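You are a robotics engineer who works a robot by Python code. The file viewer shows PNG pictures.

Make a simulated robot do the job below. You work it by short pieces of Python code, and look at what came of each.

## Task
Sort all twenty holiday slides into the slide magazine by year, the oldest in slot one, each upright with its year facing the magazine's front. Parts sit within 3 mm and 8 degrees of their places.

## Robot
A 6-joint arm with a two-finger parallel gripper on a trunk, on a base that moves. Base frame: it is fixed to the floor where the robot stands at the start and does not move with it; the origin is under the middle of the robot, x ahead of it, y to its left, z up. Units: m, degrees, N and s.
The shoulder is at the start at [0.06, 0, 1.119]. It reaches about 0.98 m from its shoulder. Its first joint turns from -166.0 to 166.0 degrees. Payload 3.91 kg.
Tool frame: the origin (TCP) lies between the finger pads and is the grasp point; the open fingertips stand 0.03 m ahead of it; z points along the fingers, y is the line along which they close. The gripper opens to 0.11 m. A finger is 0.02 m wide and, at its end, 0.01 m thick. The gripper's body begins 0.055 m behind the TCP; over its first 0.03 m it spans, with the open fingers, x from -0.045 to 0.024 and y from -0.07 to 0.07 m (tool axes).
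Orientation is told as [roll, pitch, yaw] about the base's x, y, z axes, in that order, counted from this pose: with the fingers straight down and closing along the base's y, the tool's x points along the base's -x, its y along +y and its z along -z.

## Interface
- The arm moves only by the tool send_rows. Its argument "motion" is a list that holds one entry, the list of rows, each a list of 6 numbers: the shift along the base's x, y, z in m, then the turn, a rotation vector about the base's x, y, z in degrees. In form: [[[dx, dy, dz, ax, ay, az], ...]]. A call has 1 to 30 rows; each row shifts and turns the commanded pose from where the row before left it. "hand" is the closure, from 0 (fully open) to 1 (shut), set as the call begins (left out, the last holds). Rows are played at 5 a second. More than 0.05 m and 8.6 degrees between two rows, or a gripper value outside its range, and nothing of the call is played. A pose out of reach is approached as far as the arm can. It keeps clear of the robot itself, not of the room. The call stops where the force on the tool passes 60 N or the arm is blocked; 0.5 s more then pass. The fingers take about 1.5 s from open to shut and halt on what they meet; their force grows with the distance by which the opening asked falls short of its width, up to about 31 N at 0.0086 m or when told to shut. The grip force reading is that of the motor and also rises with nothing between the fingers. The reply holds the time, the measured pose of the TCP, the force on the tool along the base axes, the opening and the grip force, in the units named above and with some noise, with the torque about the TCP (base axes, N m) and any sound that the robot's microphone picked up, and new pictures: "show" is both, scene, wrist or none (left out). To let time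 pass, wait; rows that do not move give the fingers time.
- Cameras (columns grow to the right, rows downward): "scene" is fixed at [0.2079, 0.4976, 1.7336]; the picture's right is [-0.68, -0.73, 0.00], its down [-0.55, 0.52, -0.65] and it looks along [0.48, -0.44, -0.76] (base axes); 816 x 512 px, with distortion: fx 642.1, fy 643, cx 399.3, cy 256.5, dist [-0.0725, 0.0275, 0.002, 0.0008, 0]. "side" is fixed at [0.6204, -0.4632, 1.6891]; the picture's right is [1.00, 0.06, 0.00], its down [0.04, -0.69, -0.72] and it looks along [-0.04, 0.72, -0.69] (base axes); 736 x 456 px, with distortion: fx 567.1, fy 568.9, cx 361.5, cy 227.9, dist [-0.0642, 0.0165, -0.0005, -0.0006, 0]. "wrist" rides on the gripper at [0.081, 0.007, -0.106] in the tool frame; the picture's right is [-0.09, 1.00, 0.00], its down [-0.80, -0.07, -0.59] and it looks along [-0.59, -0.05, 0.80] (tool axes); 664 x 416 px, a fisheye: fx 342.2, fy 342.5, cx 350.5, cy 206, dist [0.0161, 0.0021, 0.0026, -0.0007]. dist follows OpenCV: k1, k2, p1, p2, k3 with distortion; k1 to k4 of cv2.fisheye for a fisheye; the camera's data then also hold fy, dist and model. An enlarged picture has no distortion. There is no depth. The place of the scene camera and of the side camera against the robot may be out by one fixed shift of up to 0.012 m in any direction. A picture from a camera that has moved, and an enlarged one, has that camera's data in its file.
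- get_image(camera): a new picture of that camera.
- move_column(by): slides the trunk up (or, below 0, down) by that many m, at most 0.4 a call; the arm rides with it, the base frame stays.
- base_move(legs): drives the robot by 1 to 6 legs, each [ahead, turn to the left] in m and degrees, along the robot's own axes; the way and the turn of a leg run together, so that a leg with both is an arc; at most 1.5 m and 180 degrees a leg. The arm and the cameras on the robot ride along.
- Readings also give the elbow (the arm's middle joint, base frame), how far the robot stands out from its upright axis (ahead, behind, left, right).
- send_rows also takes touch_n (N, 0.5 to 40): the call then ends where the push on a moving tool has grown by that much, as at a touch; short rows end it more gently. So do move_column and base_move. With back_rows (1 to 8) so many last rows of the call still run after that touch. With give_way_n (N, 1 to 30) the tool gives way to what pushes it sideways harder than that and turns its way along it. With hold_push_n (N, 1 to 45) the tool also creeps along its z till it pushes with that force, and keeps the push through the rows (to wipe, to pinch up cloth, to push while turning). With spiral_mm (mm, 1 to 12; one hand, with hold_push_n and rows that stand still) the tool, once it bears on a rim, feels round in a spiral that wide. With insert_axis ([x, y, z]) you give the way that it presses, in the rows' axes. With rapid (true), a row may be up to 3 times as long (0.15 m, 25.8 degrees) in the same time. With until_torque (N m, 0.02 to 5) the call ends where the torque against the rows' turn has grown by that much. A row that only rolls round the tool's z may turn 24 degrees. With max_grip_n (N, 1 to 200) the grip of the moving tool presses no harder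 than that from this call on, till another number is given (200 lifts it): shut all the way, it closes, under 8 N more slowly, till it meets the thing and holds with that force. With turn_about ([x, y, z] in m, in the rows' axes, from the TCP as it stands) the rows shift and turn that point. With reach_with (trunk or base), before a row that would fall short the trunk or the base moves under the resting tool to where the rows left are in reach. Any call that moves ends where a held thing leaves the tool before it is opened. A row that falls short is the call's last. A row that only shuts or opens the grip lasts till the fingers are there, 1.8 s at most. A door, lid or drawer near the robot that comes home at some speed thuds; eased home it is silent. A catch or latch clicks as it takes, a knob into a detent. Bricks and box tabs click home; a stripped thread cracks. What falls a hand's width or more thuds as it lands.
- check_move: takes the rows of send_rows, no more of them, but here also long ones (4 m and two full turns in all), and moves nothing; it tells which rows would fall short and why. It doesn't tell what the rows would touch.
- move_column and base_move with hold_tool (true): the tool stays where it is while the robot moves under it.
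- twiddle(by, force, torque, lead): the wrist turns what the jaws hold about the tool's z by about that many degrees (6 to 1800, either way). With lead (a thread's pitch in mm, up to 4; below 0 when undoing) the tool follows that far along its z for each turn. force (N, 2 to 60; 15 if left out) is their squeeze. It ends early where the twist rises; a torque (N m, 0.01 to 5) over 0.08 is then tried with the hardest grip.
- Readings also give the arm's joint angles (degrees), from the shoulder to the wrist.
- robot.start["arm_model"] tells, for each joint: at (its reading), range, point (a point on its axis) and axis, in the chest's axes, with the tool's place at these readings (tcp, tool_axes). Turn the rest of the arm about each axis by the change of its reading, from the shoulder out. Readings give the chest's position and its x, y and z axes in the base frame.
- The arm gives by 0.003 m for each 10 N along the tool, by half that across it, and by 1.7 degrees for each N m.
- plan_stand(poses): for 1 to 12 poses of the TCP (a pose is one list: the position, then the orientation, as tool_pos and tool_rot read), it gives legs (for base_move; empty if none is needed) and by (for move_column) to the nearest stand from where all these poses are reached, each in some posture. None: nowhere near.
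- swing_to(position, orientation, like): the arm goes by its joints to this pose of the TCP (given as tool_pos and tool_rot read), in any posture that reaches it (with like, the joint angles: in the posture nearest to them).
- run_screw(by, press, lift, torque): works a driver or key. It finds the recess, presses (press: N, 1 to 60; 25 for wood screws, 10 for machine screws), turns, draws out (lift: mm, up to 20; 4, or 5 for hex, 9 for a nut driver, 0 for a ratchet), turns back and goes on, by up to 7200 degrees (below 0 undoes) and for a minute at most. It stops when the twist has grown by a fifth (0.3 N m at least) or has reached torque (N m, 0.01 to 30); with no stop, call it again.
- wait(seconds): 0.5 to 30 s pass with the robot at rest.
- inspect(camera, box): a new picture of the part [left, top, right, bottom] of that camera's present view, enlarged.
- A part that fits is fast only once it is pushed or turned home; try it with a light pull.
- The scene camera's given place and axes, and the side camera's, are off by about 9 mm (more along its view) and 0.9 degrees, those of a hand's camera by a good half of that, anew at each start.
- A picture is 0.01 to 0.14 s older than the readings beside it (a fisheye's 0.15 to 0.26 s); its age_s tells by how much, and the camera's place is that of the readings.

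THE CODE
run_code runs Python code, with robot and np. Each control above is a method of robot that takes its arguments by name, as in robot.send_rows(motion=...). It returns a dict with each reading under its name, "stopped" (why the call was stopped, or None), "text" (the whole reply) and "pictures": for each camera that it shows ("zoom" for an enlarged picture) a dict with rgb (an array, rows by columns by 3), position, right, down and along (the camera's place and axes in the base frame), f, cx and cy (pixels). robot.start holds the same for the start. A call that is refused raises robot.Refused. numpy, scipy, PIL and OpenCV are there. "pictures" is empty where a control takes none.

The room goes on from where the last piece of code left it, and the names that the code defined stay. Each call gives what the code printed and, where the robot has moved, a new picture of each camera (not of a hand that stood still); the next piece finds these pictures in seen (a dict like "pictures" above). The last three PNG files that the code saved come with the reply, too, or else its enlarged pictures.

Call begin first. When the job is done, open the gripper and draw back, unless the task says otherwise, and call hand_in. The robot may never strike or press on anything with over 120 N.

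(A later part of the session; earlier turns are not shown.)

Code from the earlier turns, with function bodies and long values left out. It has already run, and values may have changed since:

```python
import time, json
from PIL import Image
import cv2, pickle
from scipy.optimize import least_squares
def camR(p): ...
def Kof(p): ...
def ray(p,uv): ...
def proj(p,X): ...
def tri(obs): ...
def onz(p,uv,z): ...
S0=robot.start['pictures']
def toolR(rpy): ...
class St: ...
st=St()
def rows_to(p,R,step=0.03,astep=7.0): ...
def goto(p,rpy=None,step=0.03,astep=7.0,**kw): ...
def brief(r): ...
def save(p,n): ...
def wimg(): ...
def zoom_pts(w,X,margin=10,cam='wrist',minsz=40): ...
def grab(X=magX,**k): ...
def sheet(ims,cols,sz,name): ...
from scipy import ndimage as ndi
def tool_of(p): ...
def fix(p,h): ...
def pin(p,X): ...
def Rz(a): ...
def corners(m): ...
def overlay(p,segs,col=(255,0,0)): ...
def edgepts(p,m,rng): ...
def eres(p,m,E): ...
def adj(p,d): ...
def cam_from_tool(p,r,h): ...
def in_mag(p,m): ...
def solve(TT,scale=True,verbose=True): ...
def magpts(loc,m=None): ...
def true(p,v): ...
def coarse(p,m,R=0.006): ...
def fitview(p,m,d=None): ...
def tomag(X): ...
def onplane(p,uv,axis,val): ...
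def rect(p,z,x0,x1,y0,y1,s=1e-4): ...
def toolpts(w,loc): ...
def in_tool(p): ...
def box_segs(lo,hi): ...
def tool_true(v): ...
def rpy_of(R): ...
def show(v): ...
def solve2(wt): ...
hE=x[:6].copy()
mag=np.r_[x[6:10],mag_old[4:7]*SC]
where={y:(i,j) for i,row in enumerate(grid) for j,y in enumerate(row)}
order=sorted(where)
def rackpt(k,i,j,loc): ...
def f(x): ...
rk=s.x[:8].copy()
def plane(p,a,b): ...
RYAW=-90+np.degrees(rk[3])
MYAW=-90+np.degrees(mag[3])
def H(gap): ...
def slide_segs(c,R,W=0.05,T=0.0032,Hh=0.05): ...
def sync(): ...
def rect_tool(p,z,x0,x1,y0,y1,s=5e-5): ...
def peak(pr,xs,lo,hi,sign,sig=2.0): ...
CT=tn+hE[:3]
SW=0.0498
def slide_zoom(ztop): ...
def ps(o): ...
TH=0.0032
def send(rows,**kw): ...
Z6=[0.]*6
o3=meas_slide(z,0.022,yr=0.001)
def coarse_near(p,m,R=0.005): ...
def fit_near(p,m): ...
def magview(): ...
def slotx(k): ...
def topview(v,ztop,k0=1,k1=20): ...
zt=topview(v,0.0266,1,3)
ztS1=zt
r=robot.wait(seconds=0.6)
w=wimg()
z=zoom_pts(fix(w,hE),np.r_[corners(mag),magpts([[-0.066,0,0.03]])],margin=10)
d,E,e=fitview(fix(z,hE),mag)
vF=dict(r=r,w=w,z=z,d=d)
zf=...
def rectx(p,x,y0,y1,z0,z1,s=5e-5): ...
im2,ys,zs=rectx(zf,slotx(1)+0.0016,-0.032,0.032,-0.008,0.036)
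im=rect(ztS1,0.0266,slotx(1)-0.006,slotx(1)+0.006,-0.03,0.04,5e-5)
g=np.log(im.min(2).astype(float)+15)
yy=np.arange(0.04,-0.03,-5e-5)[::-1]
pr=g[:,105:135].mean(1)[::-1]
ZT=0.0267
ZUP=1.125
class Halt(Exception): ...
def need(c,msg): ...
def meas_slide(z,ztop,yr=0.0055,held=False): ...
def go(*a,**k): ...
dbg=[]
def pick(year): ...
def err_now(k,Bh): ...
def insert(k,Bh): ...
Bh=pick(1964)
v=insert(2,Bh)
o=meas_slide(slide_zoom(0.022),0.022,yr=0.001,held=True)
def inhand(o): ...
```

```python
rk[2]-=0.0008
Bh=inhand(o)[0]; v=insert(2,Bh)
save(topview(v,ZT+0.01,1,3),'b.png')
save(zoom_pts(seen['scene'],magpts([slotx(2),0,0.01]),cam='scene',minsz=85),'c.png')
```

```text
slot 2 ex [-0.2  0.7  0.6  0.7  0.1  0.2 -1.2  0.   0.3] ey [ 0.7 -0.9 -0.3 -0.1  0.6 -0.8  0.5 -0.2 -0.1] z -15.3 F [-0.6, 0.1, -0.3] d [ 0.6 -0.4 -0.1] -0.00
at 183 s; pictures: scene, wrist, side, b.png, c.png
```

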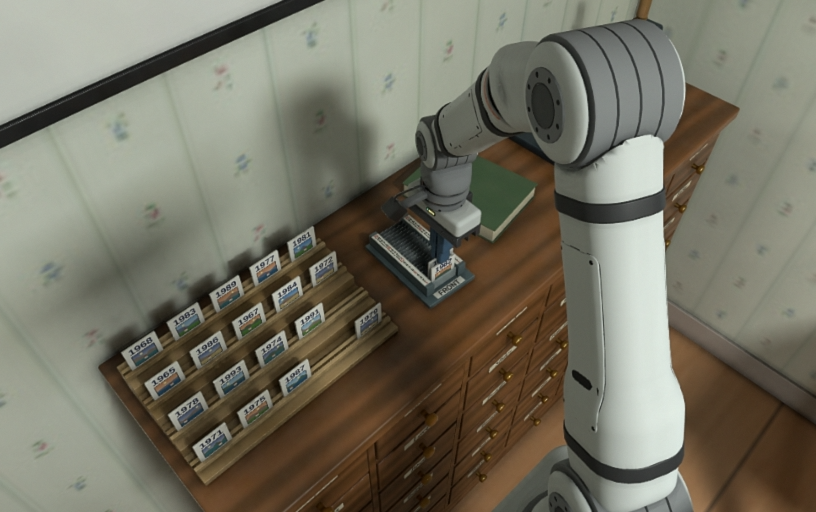

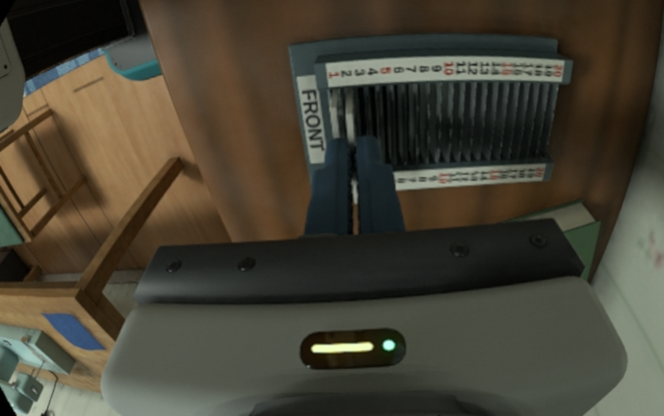

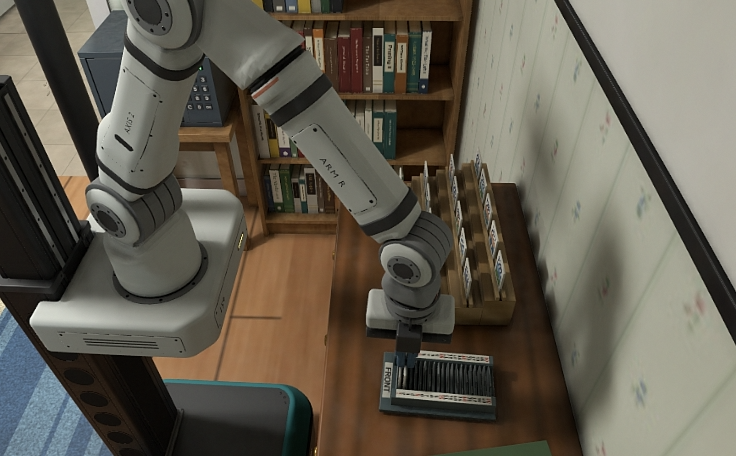

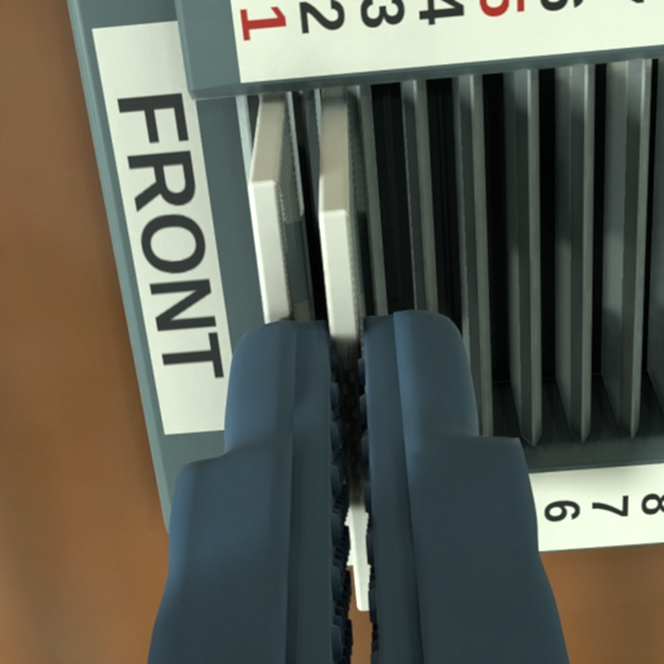

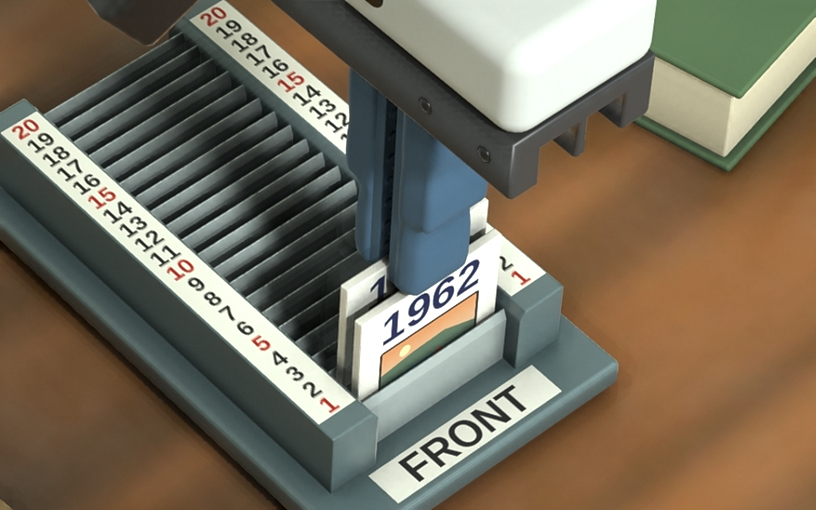

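```python
def seat(v,k):
    zt=topview(v,ZT,max(1,k-2),min(20,k+1))
    x0=slotx(k)-0.012; im=rect(zt,ZT,x0,slotx(k)+0.006,-0.034,0.04,5e-5)
    g=np.log(im.min(2).astype(float)+15)[::-1]; yy=np.arange(0.04,-0.034,-5e-5)[::-1]; xx=np.arange(x0,slotx(k)+0.006,5e-5)
    xl,_=peak(g[(yy>0.012)&(yy<0.019)].mean(0),xx,slotx(k)-0.0032,slotx(k),1)
    pr=g[:,(xx>xl+0.0008)&(xx<xl+0.0024)].mean(1); yn,sn=peak(pr,yy,0.019,0.027,-1)
    return dict(dx=xl+TH/2-slotx(k),dy=yn-SW/2,sn=sn,im=np.ascontiguousarray(np.rot90(im)))
seats=[]
def release(k):
    r=send([Z6]*3,hand=H(0.009)); r=robot.wait(seconds=0.5); need(r['finger_gap']>0.007,'not open')
    go(st.p+[0,0,0.02],step=0.005); v=magview(); s=seat(v,k); seats.append(s['im'])
    print(' seated dx %.2f dy %.2f s %.3f'%(s['dx']*1e3,s['dy']*1e3,s['sn']))
    need(abs(s['dx'])<0.0015 and abs(s['dy'])<0.0015,'seat')
    return v
def shots(k,n=1):
    Image.fromarray(np.vstack(seats[-n:])).save('a.png')
    save(zoom_pts(S0['scene'],magpts([0,0,0.012]),cam='scene',minsz=105),'b.png')
try: v=release(2)
finally: shots(2)
```

```text
seated dx -1.28 dy 0.34 s 0.046
at 186 s; pictures: scene, wrist, side, a.png, b.png
```

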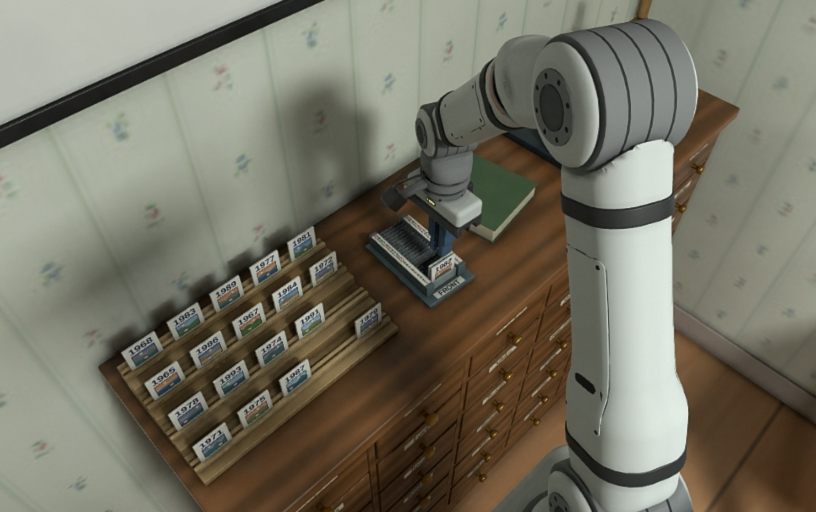

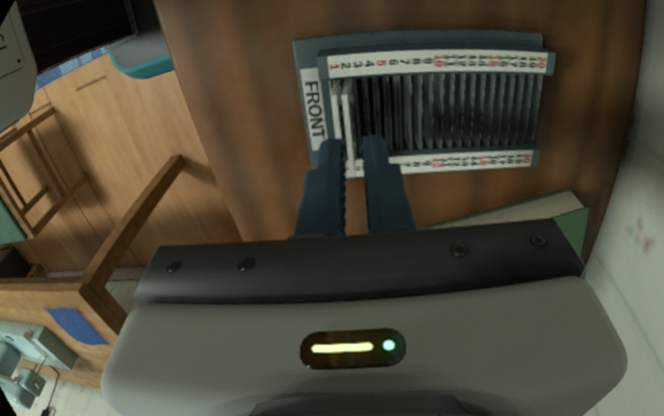

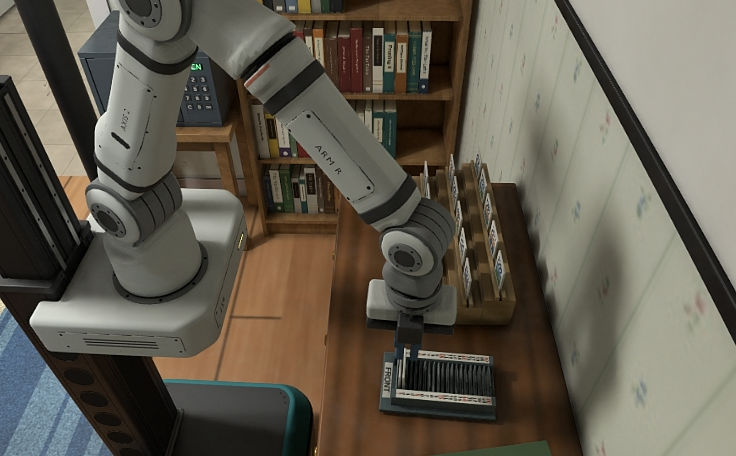

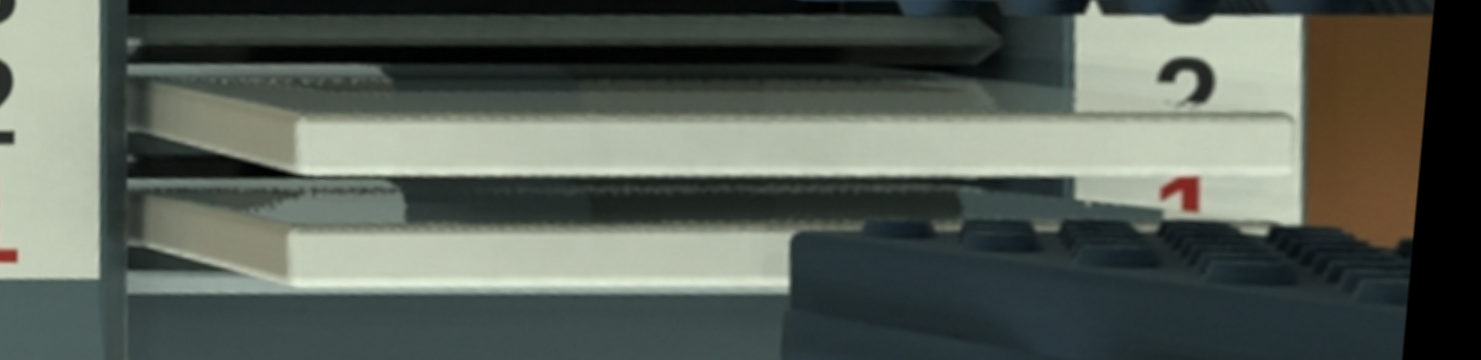

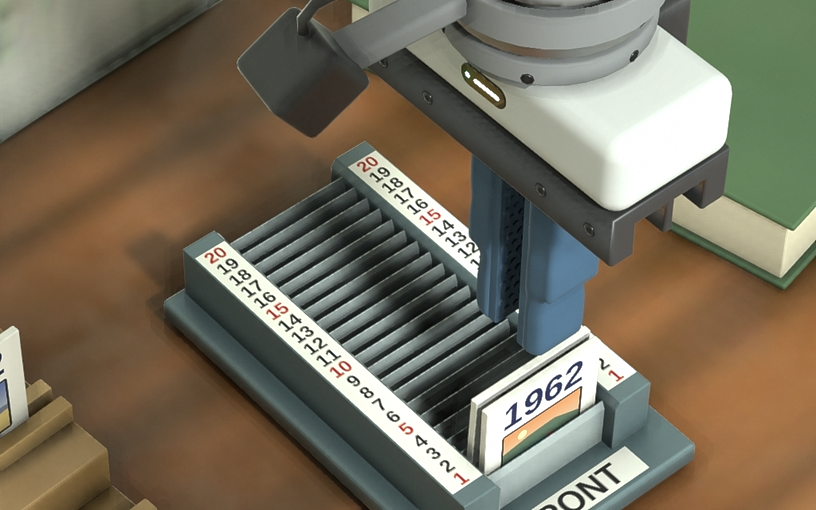

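```python
def release(k):
    r=send([Z6]*3,hand=H(0.009)); r=robot.wait(seconds=0.5); need(r['finger_gap']>0.007,'not open')
    go(st.p+[0,0,0.02],step=0.005); v=magview(); s=seat(v,k); seats.append(s['im'])
    print(' seated dx %.2f dy %.2f s %.3f'%(s['dx']*1e3,s['dy']*1e3,s['sn']))
    need(abs(s['dx'])<0.002 and abs(s['dy'])<0.0015,'seat')
    return v
done=[1,2]
def run(ks):
    global Bh,v
    n0=len(seats); t0=time.time()
    try:
        for k in ks:
            Bh=pick(order[k-1]); v=insert(k,Bh); v=release(k); done.append(k)
    except Halt as ex: print('HALT at',k,ex)
    finally:
        shots(k,max(1,len(seats)-n0)); print('done',done,'secs',round(time.time()-t0))
run([3,4,5])
```

```text
1965 before grip x 0.97 y 0.46 | gap 0.0024 in hand [ 0.85  0.01 70.78] tilts 0.07 0.03 s [0.168 0.125 0.039 0.117]
 slot 3 ex [ 1.4  1.2  0.   0.3 -1.   0.   0.5  0.5  0.3 -0.6  0.2 -0.5] ey [ 1.  -0.3 -0.3  1.1 -1.   0.2 -1.3  0.1  0.3  0.2 -0.1  0.2] z -12.4 F [0.3, -0.3, -0.3] d [-0.3  0.8 -0.1] 0.08
 seated dx -0.02 dy 0.09 s 0.043
1967 before grip x -0.11 y -0.11 | gap 0.0023 in hand [-0.5  -0.   71.87] tilts -0.10 -0.04 s [0.17  0.13  0.037 0.12 ]
 slot 4 ex [ 2.1  0.8  0.8  0.  -0.5  0.8 -0.2 -0.1  0.5  0.3] ey [ 0.3 -0.5 -1.3 -0.5  1.1  0.4  0.3 -0.2 -0.1 -0.2] z -13.6 F [0.1, 0.0, -0.3] d [0.2 0.3 0.2] -0.06
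 seated dx 0.18 dy -0.38 s 0.042
1968 before grip x -0.72 y 0.57 | gap 0.0025 in hand [-0.4   0.19 74.14] tilts -0.13 0.08 s [0.165 0.132 0.038 0.119]
HALT at 5 in-hand pose
done [1, 2, 3, 4] secs 208
at 284 s; pictures: scene, wrist, side, a.png, b.png
```

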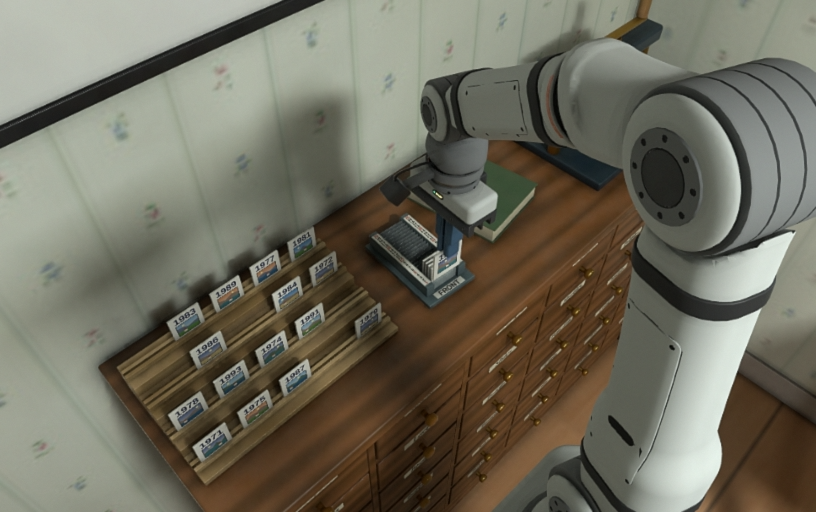

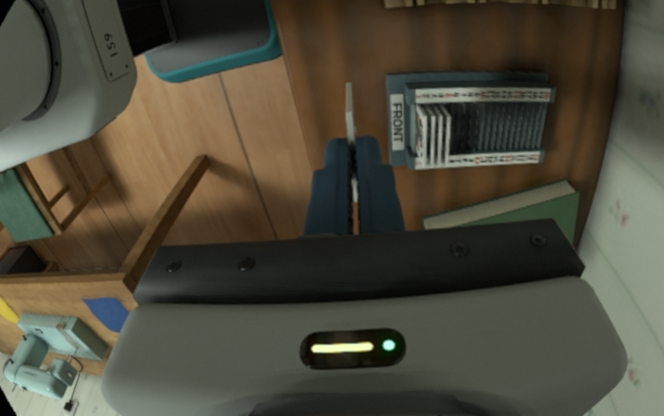

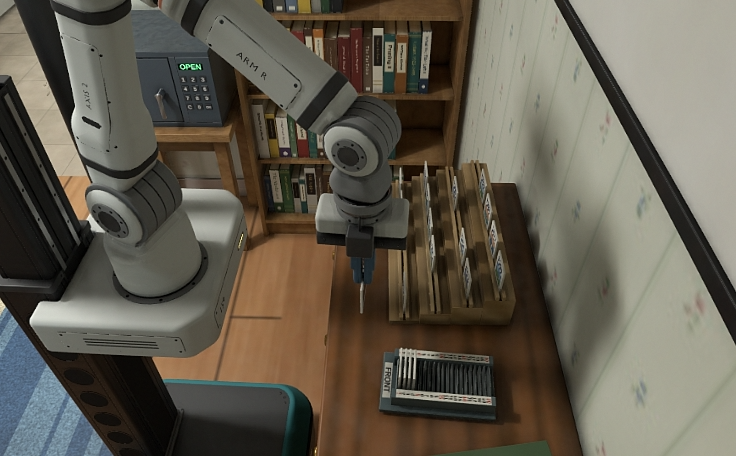

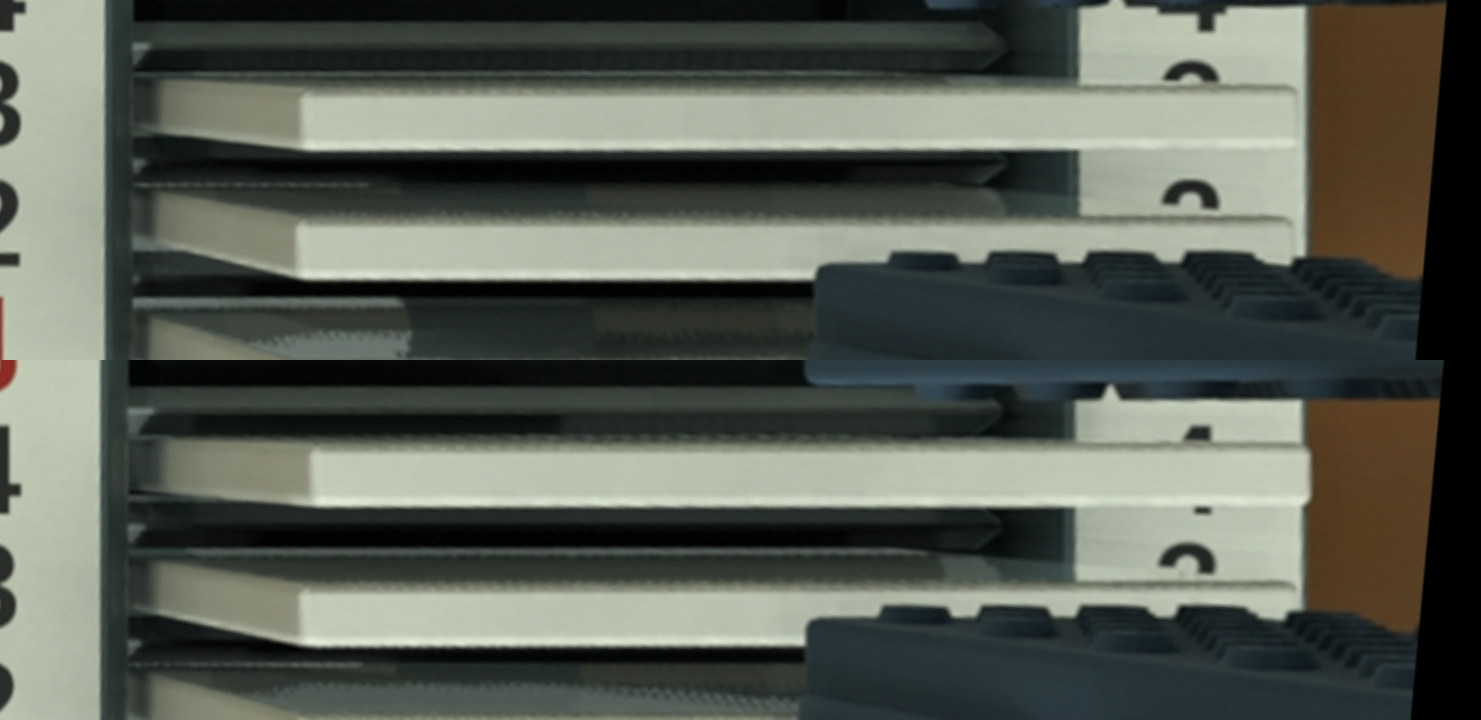

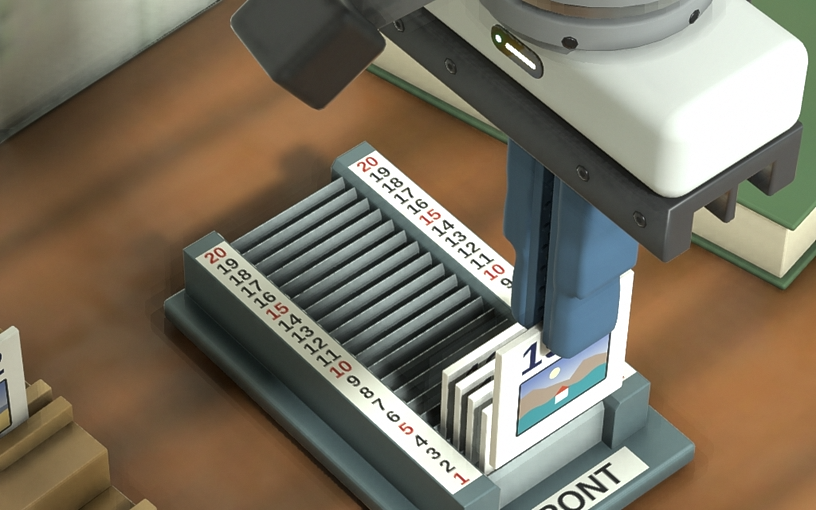

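```python
def pick(year):
    top=rackpt(rk,*where[year],[0,0,0])[0]+[0.001,0,0]
    go([st.p[0],st.p[1],max(st.p[2],1.09)])
    go([top[0],top[1],1.09],[0,0,RYAW],hand=H(0.014))
    go(top+[0,0,0.040],step=0.02)
    for zt,zn in ((0.040,0.033),(0.033,0.022),(0.022,None)):
        for it in range(4):
            r=robot.wait(seconds=0.6); ztm=(r['tool_pos'][2]+st.p[2])/2-top[2]
            if it>0: ztm=0.022
            o=meas_slide(slide_zoom(ztm),ztm)
            need(o['s'][0]>0.025 and o['s'][3]>0.04 and 0.0028<o['w'][0]<0.0046 and abs(o['x'])<0.005,'slide not seen well %s'%{a:b for a,b in o.items() if a!='im'})
            d=st.R@[o['x'],o['y'],0]
            b,t1,_=inhand(o); dz=b[2]-SW-0.0222
            if not(abs(t1)<0.5 and abs(dz)<0.0035 and o['s'][1]>0.015): dz=0
            if zn is not None or (abs(o['y'])<0.0007 and abs(o['x'])<0.002 and abs(dz)<0.0011) or it==3: break
            go(st.p+d*0.9-[0,0,dz*0.9],step=0.002)
        if zn is not None: go([st.p[0]+d[0]*0.9,st.p[1]+d[1]*0.9,top[2]+zn],step=0.004,touch_n=4)
    print(year,'before grip x %.2f y %.2f dz %.2f it %d'%(o['x']*1e3,o['y']*1e3,dz*1e3,it),end=' | ')
    send([Z6]*3,hand=1.0,max_grip_n=15); r=robot.wait(seconds=0.8)
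    need(0.0012<r['finger_gap']<0.004,'gap %s'%r['finger_gap'])
    go(st.p+[0,0,0.015],step=0.004); go([st.p[0],st.p[1],ZUP])
    go([0.58,0.06,ZUP],[0,0,MYAW]); r=robot.wait(seconds=0.6)
    o=meas_slide(slide_zoom(0.022),0.022,yr=0.001,held=True); dbg.append(o['im'])
    Bh,t1,t2=inhand(o); print('gap',r['finger_gap'],'in hand',(Bh*1000).round(2),'tilts %.2f %.2f'%(t1,t2))
    need(0.0012<r['finger_gap']<0.004 and abs(t1)<1.5 and abs(t2)<2 and abs(Bh[2]-0.0725)<0.0028 and o['s'][3]>0.04,'in-hand pose')
    return Bh
o=meas_slide(slide_zoom(0.022),0.022,yr=0.001,held=True); Bh=inhand(o)[0]; print(Bh)
v=insert(5,Bh); v=release(5); done.append(5)
run([6,7,8])
```

```text
[-0.0004  0.0002  0.0741]
 slot 5 ex [ 1.9  0.6  0.7 -0.5  0.4  0.3  0.2 -0.2  0.4] ey [-1.3 -1.1  1.1  0.6 -0.4  0.6 -0.2 -0.2 -0.2] z -14.6 F [0.6, 2.0, 0.7] d [ 1.1  0.  -0.2] -0.05
 seated dx -0.06 dy -0.46 s 0.043
1971 before grip x -1.47 y 0.09 dz 0.00 it 0 | gap 0.0025 in hand [-0.99  0.08 71.52] tilts 0.07 0.08
 slot 6 ex [ 1.6  1.6  0.4  0.6 -0.7 -0.9  0.2  0.7 -0.2  0.3] ey [-1.   0.7  0.5 -0.1  0.1 -0.9  0.2  0.2 -0.1 -0. ] z -13.3 F [-1.2, 0.2, 1.2] d [ 0.6 -0.1 -1.1] 0.04
 seated dx 0.13 dy 0.73 s 0.042
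1972 before grip x 0.21 y -0.26 dz 0.27 it 1 | gap 0.0025 in hand [-0.62  0.16 71.64] tilts -0.03 0.17
 slot 7 ex [ 3.4  0.4 -0.7 -0.2  1.  -0.   0.2  0.6 -0.3 -0.4] ey [ 1.8 -0.7 -1.2 -1.1 -0.4  0.5  0.5  0.4  0.1 -0.1] z -13.0 F [-0.5, 0.7, 0.3] d [ 1.6 -0.2  0.7] -0.03
 seated dx 0.15 dy -0.36 s 0.044
1974 before grip x 0.70 y -0.70 dz -0.64 it 0 | gap 0.0025 in hand [ 0.51 -0.1  70.64] tilts 0.00 -0.11
 slot 8 ex [ 2.   0.7  0.7 -0.1  0.6  0.2 -0.6 -0.5  0.4] ey [ 0.2  0.3  0.1  0.3  0.1 -0.2 -0.3 -0.3  0.5] z -12.8 F [-0.5, 0.1, 0.4] d [-0.   0.2 -0.3] 0.01
 seated dx 0.31 dy 0.43 s 0.043
done [1, 2, 3, 4, 5, 6, 7, 8] secs 265
at 414 s; pictures: scene, wrist, side, a.png, b.png
```

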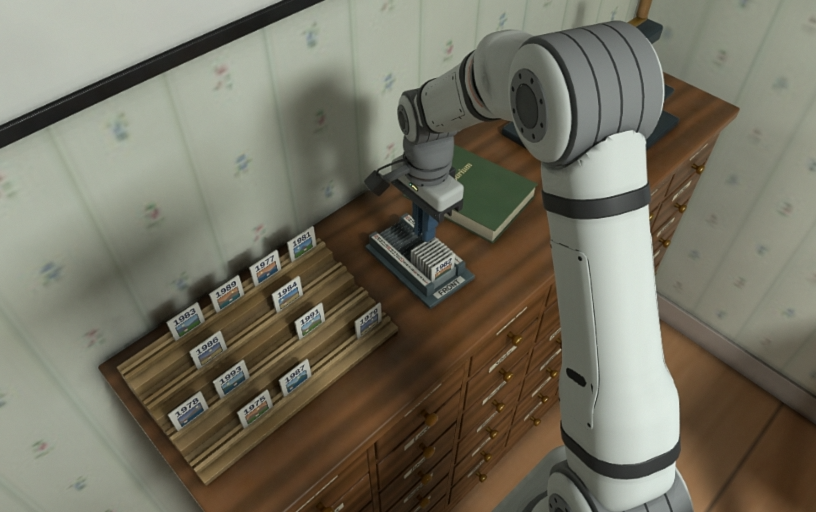

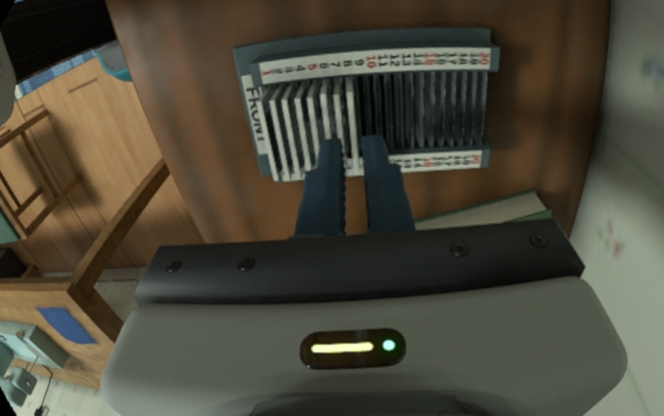

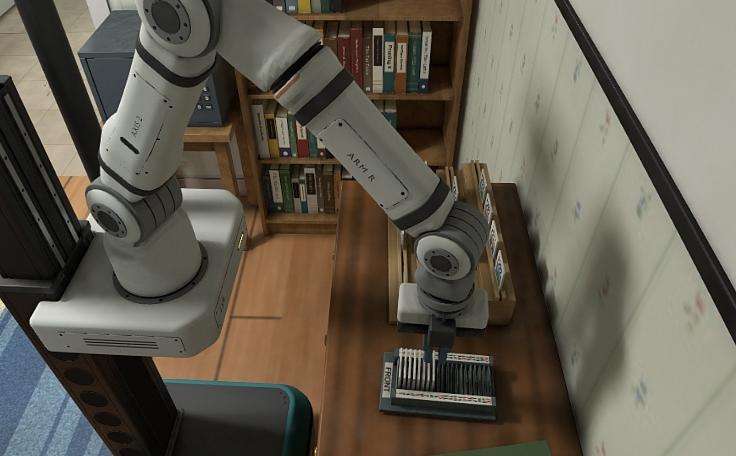

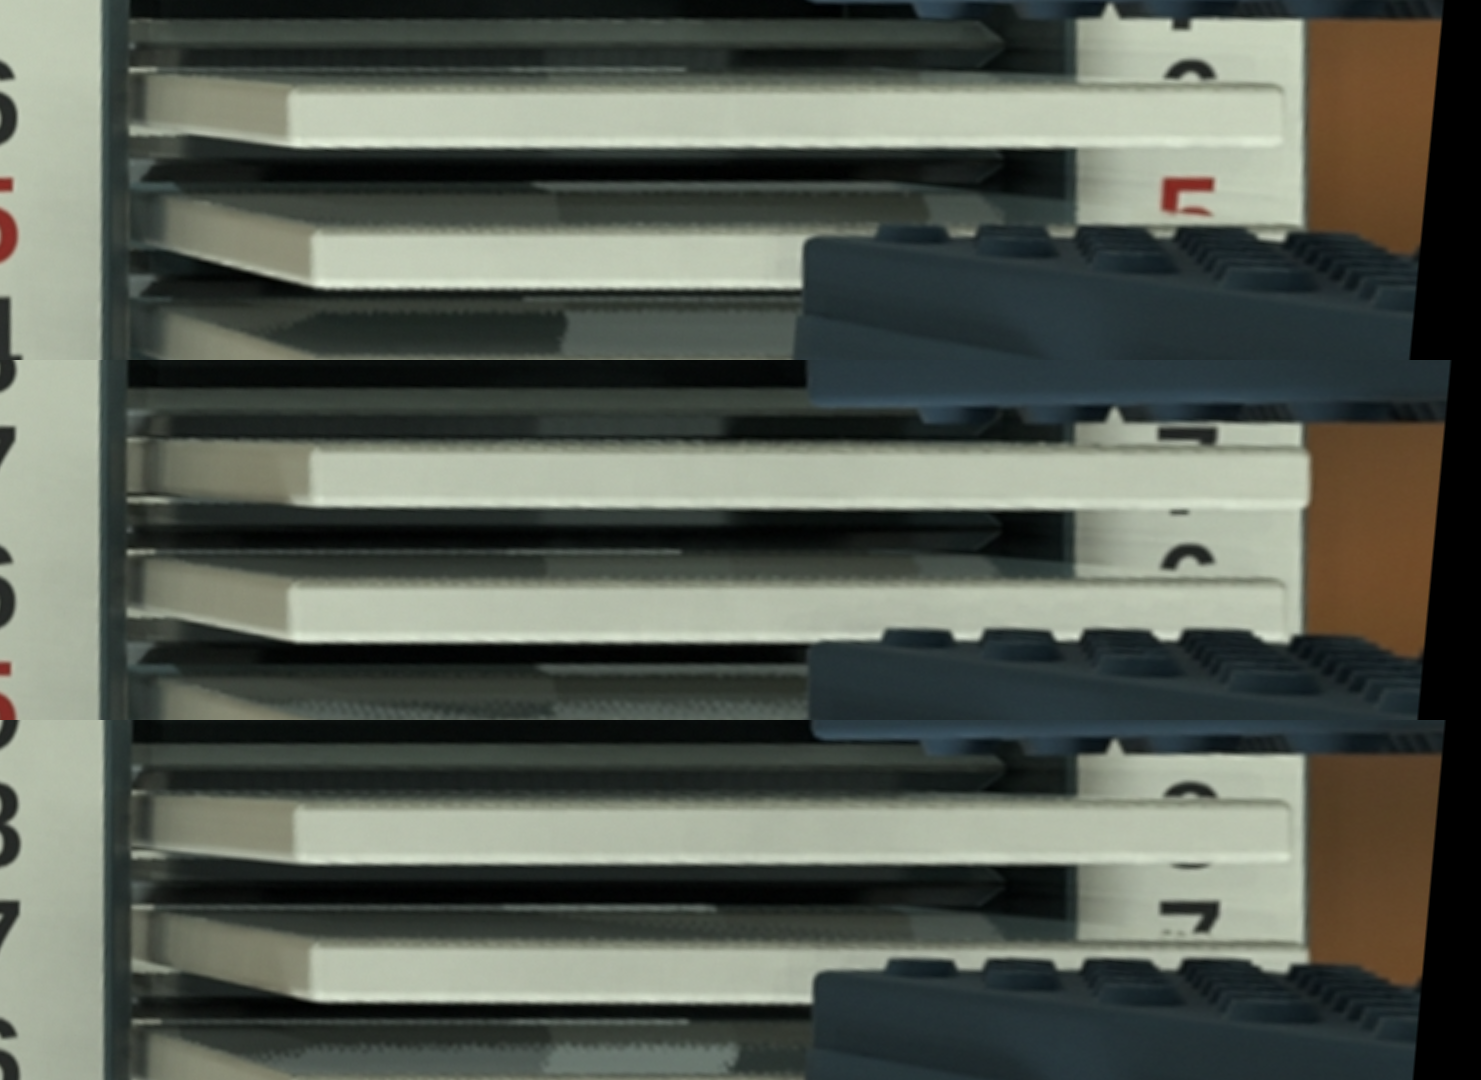

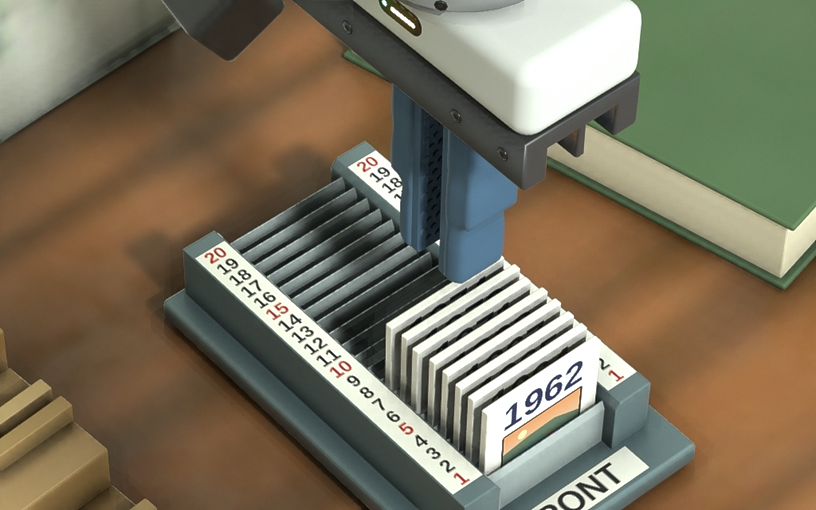

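```python
run([9,10,11,12])
```

```text
1975 before grip x -0.33 y -0.09 dz 0.01 it 1 | gap 0.0023 in hand [-0.48  0.28 76.74] tilts -0.66 0.08
HALT at 9 in-hand pose
done [1, 2, 3, 4, 5, 6, 7, 8] secs 31
at 432 s; pictures: scene, wrist, side, a.png, b.png
```

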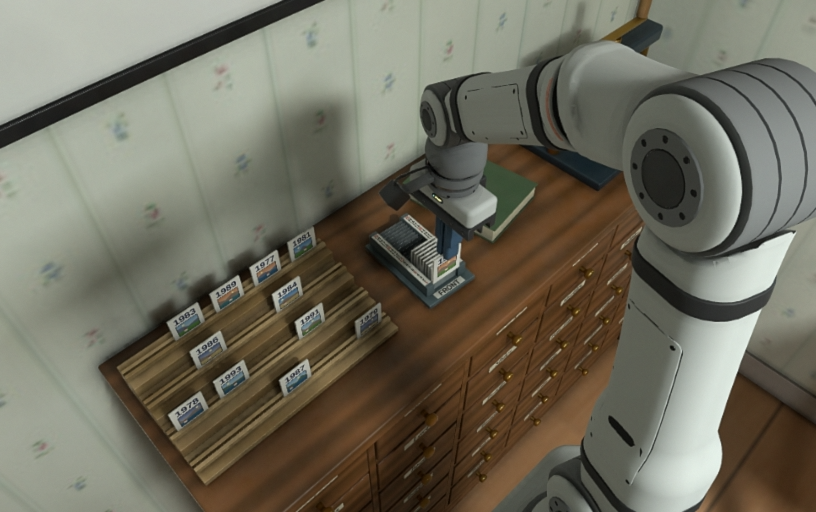

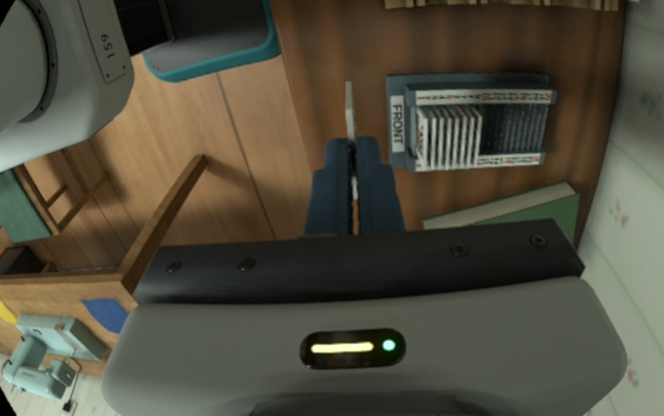

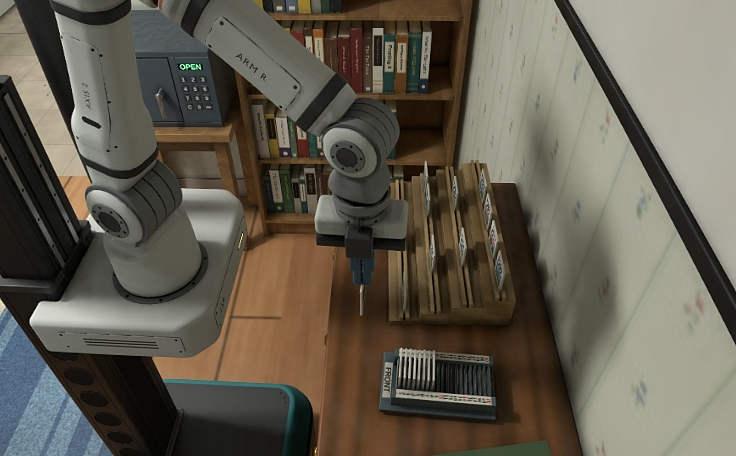

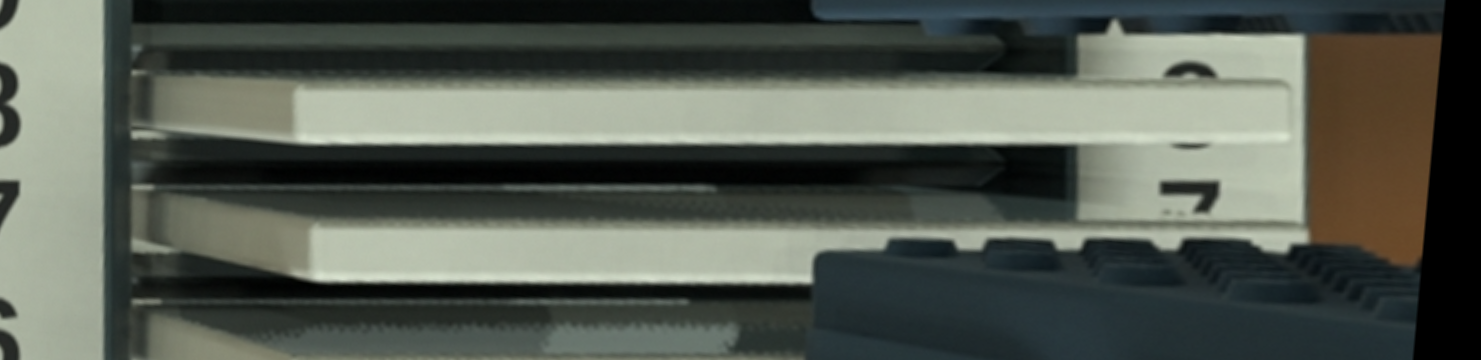

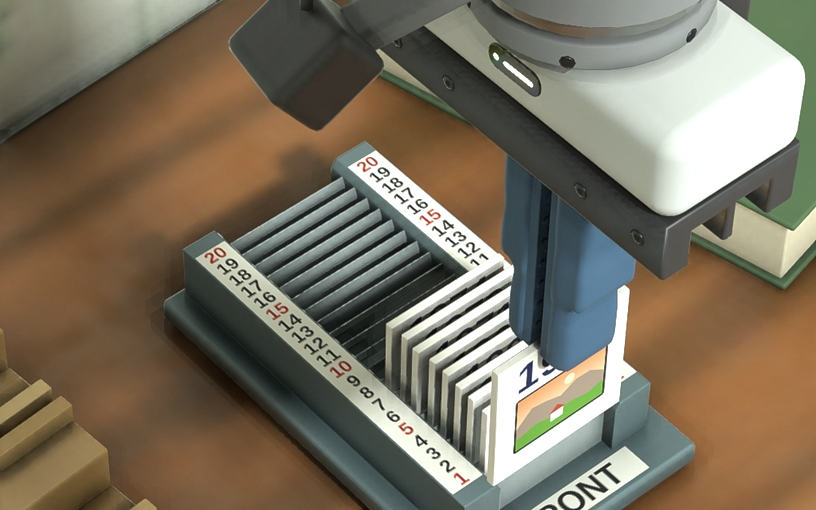

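```python
ims=[dbg[-1]]
for i in range(2):
    r=robot.wait(seconds=1.5); o=meas_slide(slide_zoom(0.022),0.022,yr=0.001,held=True); print(inhand(o),o['xf'],o['xn'],o['xb'],r['finger_gap'],r['grip_force'])
ims+=[o['im'],dbg[-2]]
Image.fromarray(np.vstack(ims)).save('a.png')
import glob,os
fs=sorted(glob.glob('*_zoom.png'),key=lambda s:int(s.split('_')[0])); print(fs[-10:])
```

```text
(array([-0.0005,  0.0003,  0.0767]), np.float64(-0.6597648875528694), np.float64(0.08604180373118663)) -0.021735735671224 0.02680171800802719 0.03945135523916507 0.0023 16.5
(array([-0.0005,  0.0003,  0.0767]), np.float64(-0.6594307578586538), np.float64(0.08016119835033036)) -0.021736772508247685 0.02679897307166916 0.03944923528857013 0.0023 15.8
[]
at 435 s; pictures: scene, wrist, side, a.png
```

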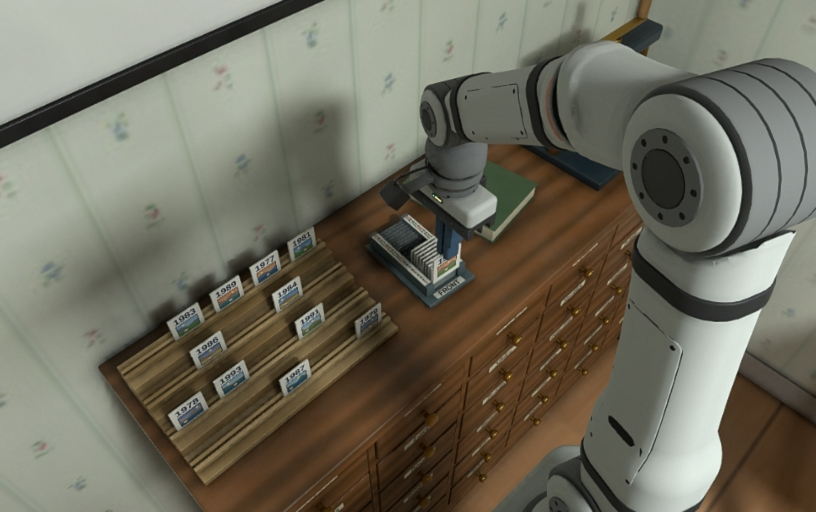

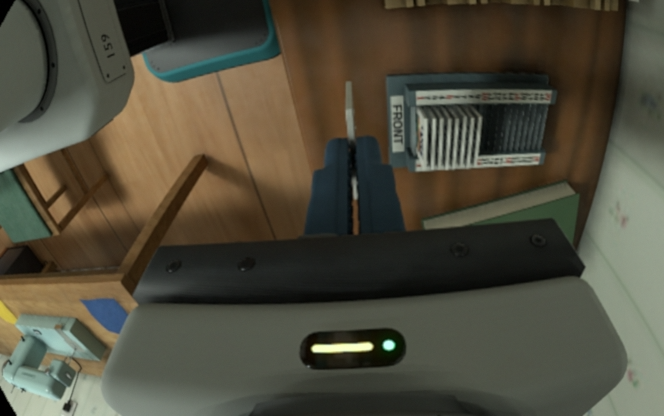

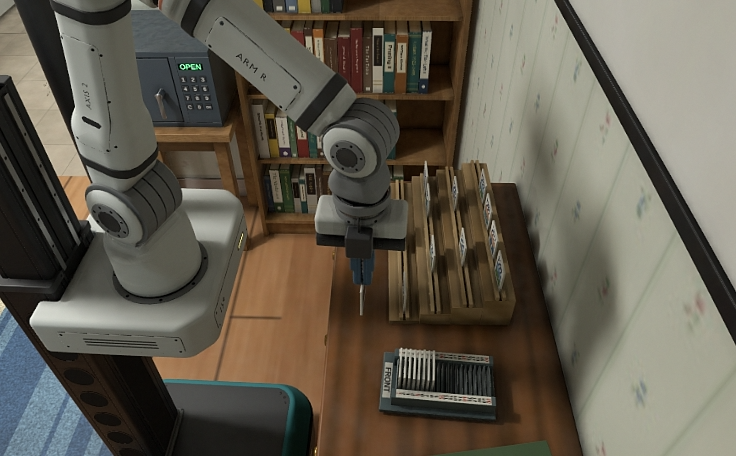

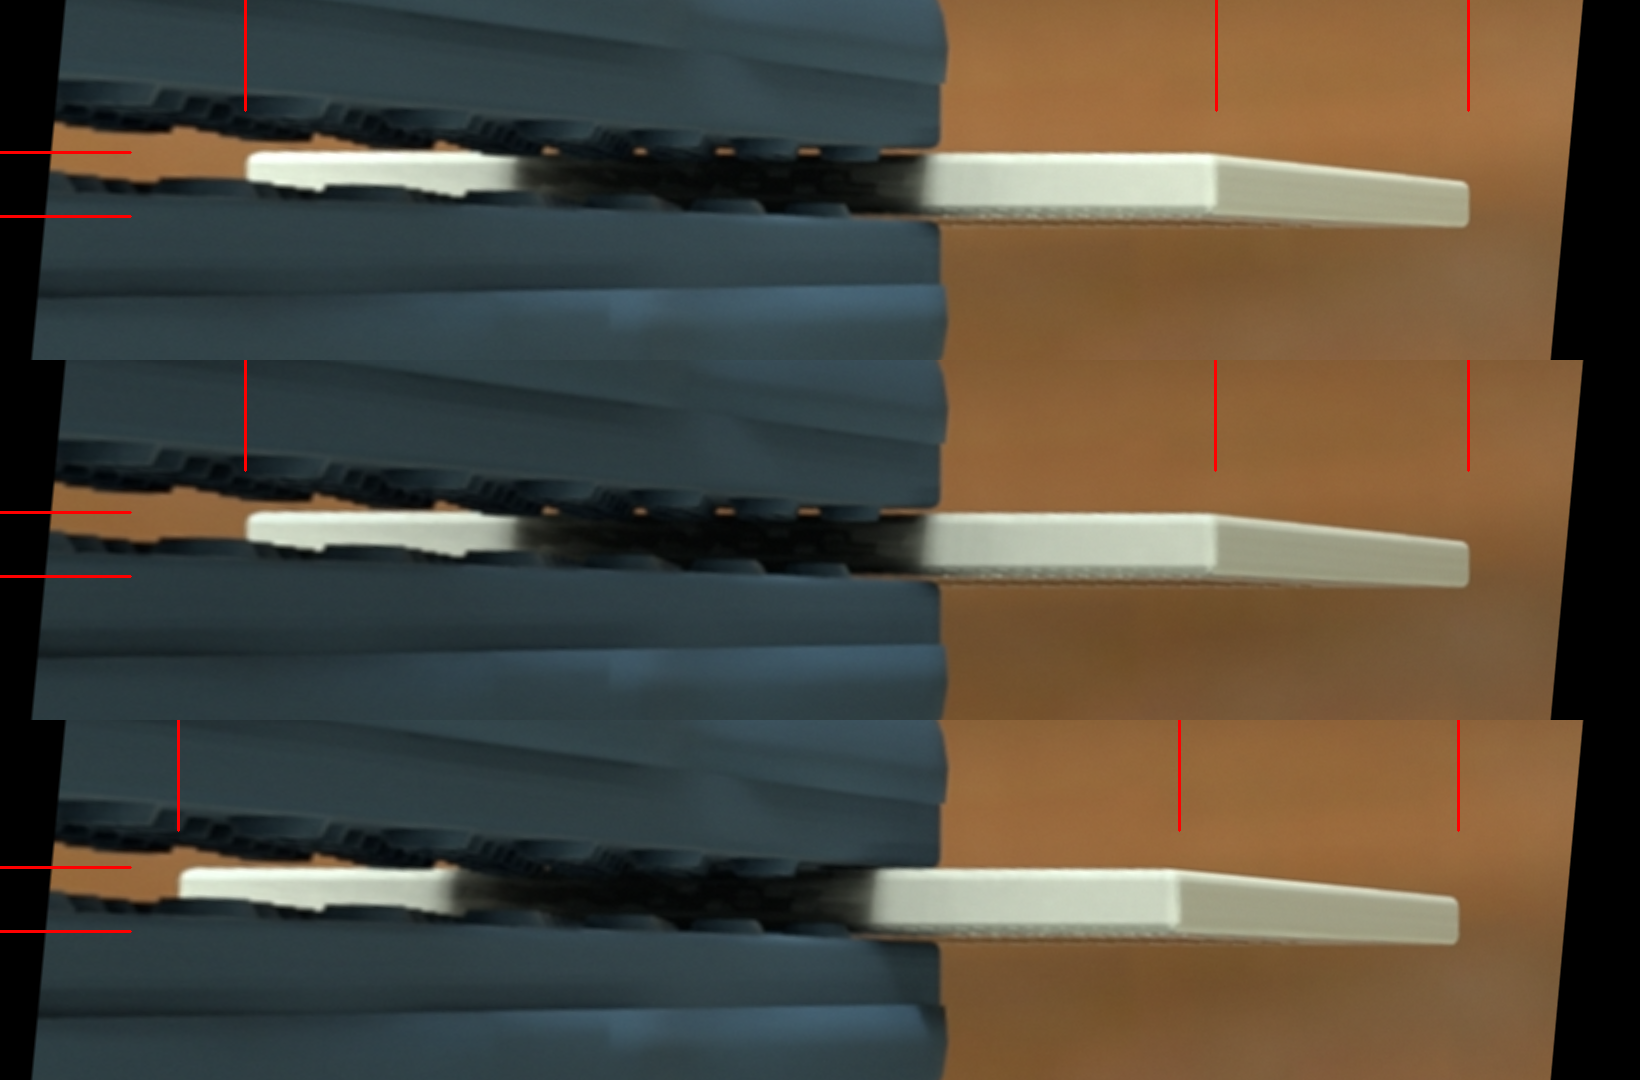

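```python
def inhand3(o):
    z0=o['ztop']-CT[2]; ob=np.array([o['xf']-0.00015,o['xn'],o['xb']+0.00005])
    def pts(x):
        c,s=np.cos(x[2]),np.sin(x[2]); P=np.array([[-SW/2,0],[SW/2,0],[SW/2,SW],[0,SW]])
        return np.c_[x[0]+P[:,0]*c+P[:,1]*s, x[1]-P[:,0]*s+P[:,1]*c]
    s=least_squares(lambda x:(CT[0]+(pts(x)[:3,0]-CT[0])*z0/(pts(x)[:3,1]-CT[2])-ob)*1e3,[0,0.022,0],x_scale=[1e-3,1e-3,1e-2])
    return s.x[:2],np.degrees(s.x[2]),pts(s.x)[3]
a=inhand3(o); print(a, inhand3(o3))
Bh=np.array([a[2][0],o['yb'],a[2][1]]); print(Bh)
def pick(year):
    top=rackpt(rk,*where[year],[0,0,0])[0]+[0.001,0,0]
    go([st.p[0],st.p[1],max(st.p[2],1.09)])
    go([top[0],top[1],1.09],[0,0,RYAW],hand=H(0.014))
    go(top+[0,0,0.040],step=0.02); lg=[]
    for zt,zn in ((0.040,0.033),(0.033,0.0215),(0.022,None)):
        for it in range(4):
            r=robot.wait(seconds=0.6); ztm=(r['tool_pos'][2]+st.p[2])/2-top[2]
            o=meas_slide(slide_zoom(ztm),ztm)
            need(o['s'][0]>0.025 and o['s'][3]>0.04 and 0.0028<o['w'][0]<0.0046 and abs(o['x'])<0.005,'slide not seen well %s'%{a:b for a,b in o.items() if a!='im'})
            d=st.R@[o['x'],o['y'],0]
            b,t1,_=inhand(o); dz=b[2]-SW-0.0222; lg.append((round(ztm*1e3,1),round((b[2]-SW)*1e3,1)))
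            if not(abs(t1)<0.5 and 0<dz<0.003 and o['s'][1]>0.015 and ztm-dz>0.019): dz=0
            if zn is not None or (abs(o['y'])<0.0007 and abs(o['x'])<0.002 and dz<0.0011) or it==3: break
            go(st.p+d*0.9-[0,0,dz*0.9],step=0.002)
        if zn is not None: go([st.p[0]+d[0]*0.9,st.p[1]+d[1]*0.9,top[2]+zn],step=0.004,touch_n=4)
    print(year,'before grip x %.2f y %.2f'%(o['x']*1e3,o['y']*1e3),np.array(lg[2:]).tolist(),end=' | ')
    send([Z6]*3,hand=1.0,max_grip_n=18); r=robot.wait(seconds=0.8)
    need(0.0012<r['finger_gap']<0.004,'gap %s'%r['finger_gap'])
    og=meas_slide(slide_zoom(0.022),0.022,yr=0.001,held=True); print('gripped z %.1f'%(inhand(og)[0][2]*1e3),'F',r['ft_force'],end=' | ')
    go(st.p+[0,0,0.015],step=0.003); go([st.p[0],st.p[1],ZUP])
    go([0.58,0.06,ZUP],[0,0,MYAW]); r=robot.wait(seconds=0.6)
    o=meas_slide(slide_zoom(0.022),0.022,yr=0.001,held=True); dbg.append(o['im'])
    Bh,t1,t2=inhand(o); print('gap',r['finger_gap'],'in hand',(Bh*1000).round(2),'tilts %.2f %.2f'%(t1,t2))
    need(0.0012<r['finger_gap']<0.004 and abs(t1)<0.5 and abs(t2)<2 and abs(Bh[2]-0.072)<0.003 and o['s'][3]>0.04,'in-hand pose')
    return Bh
try:
    v=insert(9,Bh); v=release(9); done.append(9)
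finally: shots(9)
```

```text
(array([0.0003, 0.0262]), np.float64(-0.7020270586122375), array([-0.0004,  0.076 ])) (array([-0.0003,  0.0224]), np.float64(-0.11535518352350962), array([-0.0004,  0.0722]))
[-0.0004  0.0003  0.076 ]
Traceback (most recent call last):
  File "code38", line 38, in <module>
    v=insert(9,Bh); v=release(9); done.append(9)
  File "code30", line 69, in insert
    r=step(h); e,v=err_now(k,Bh); tr.append(e)
                   ~~~~~~~^^^^^^
  File "code30", line 57, in err_now
    v=magview(); need(v['n']>48 and v['ends']>=5 and v['e']<0.2,'magazine fit %s %s %s'%(v['n'],v['ends'],v['e']))
                 ~~~~^^^^^^^^^^^^^^^^^^^^^^^^^^^^^^^^^^^^^^^^^^^^^^^^^^^^^^^^^^^^^^^^^^^^^^^^^^^^^^^^^^^^^^^^^^^^^
  File "code30", line 5, in need
    if not c: raise Halt(msg)
              ^^^^^^^^^^^^^^^
Halt: magazine fit 59 3 0.21682449276993587
at 444 s; pictures: scene, wrist, side, a.png, b.png
```

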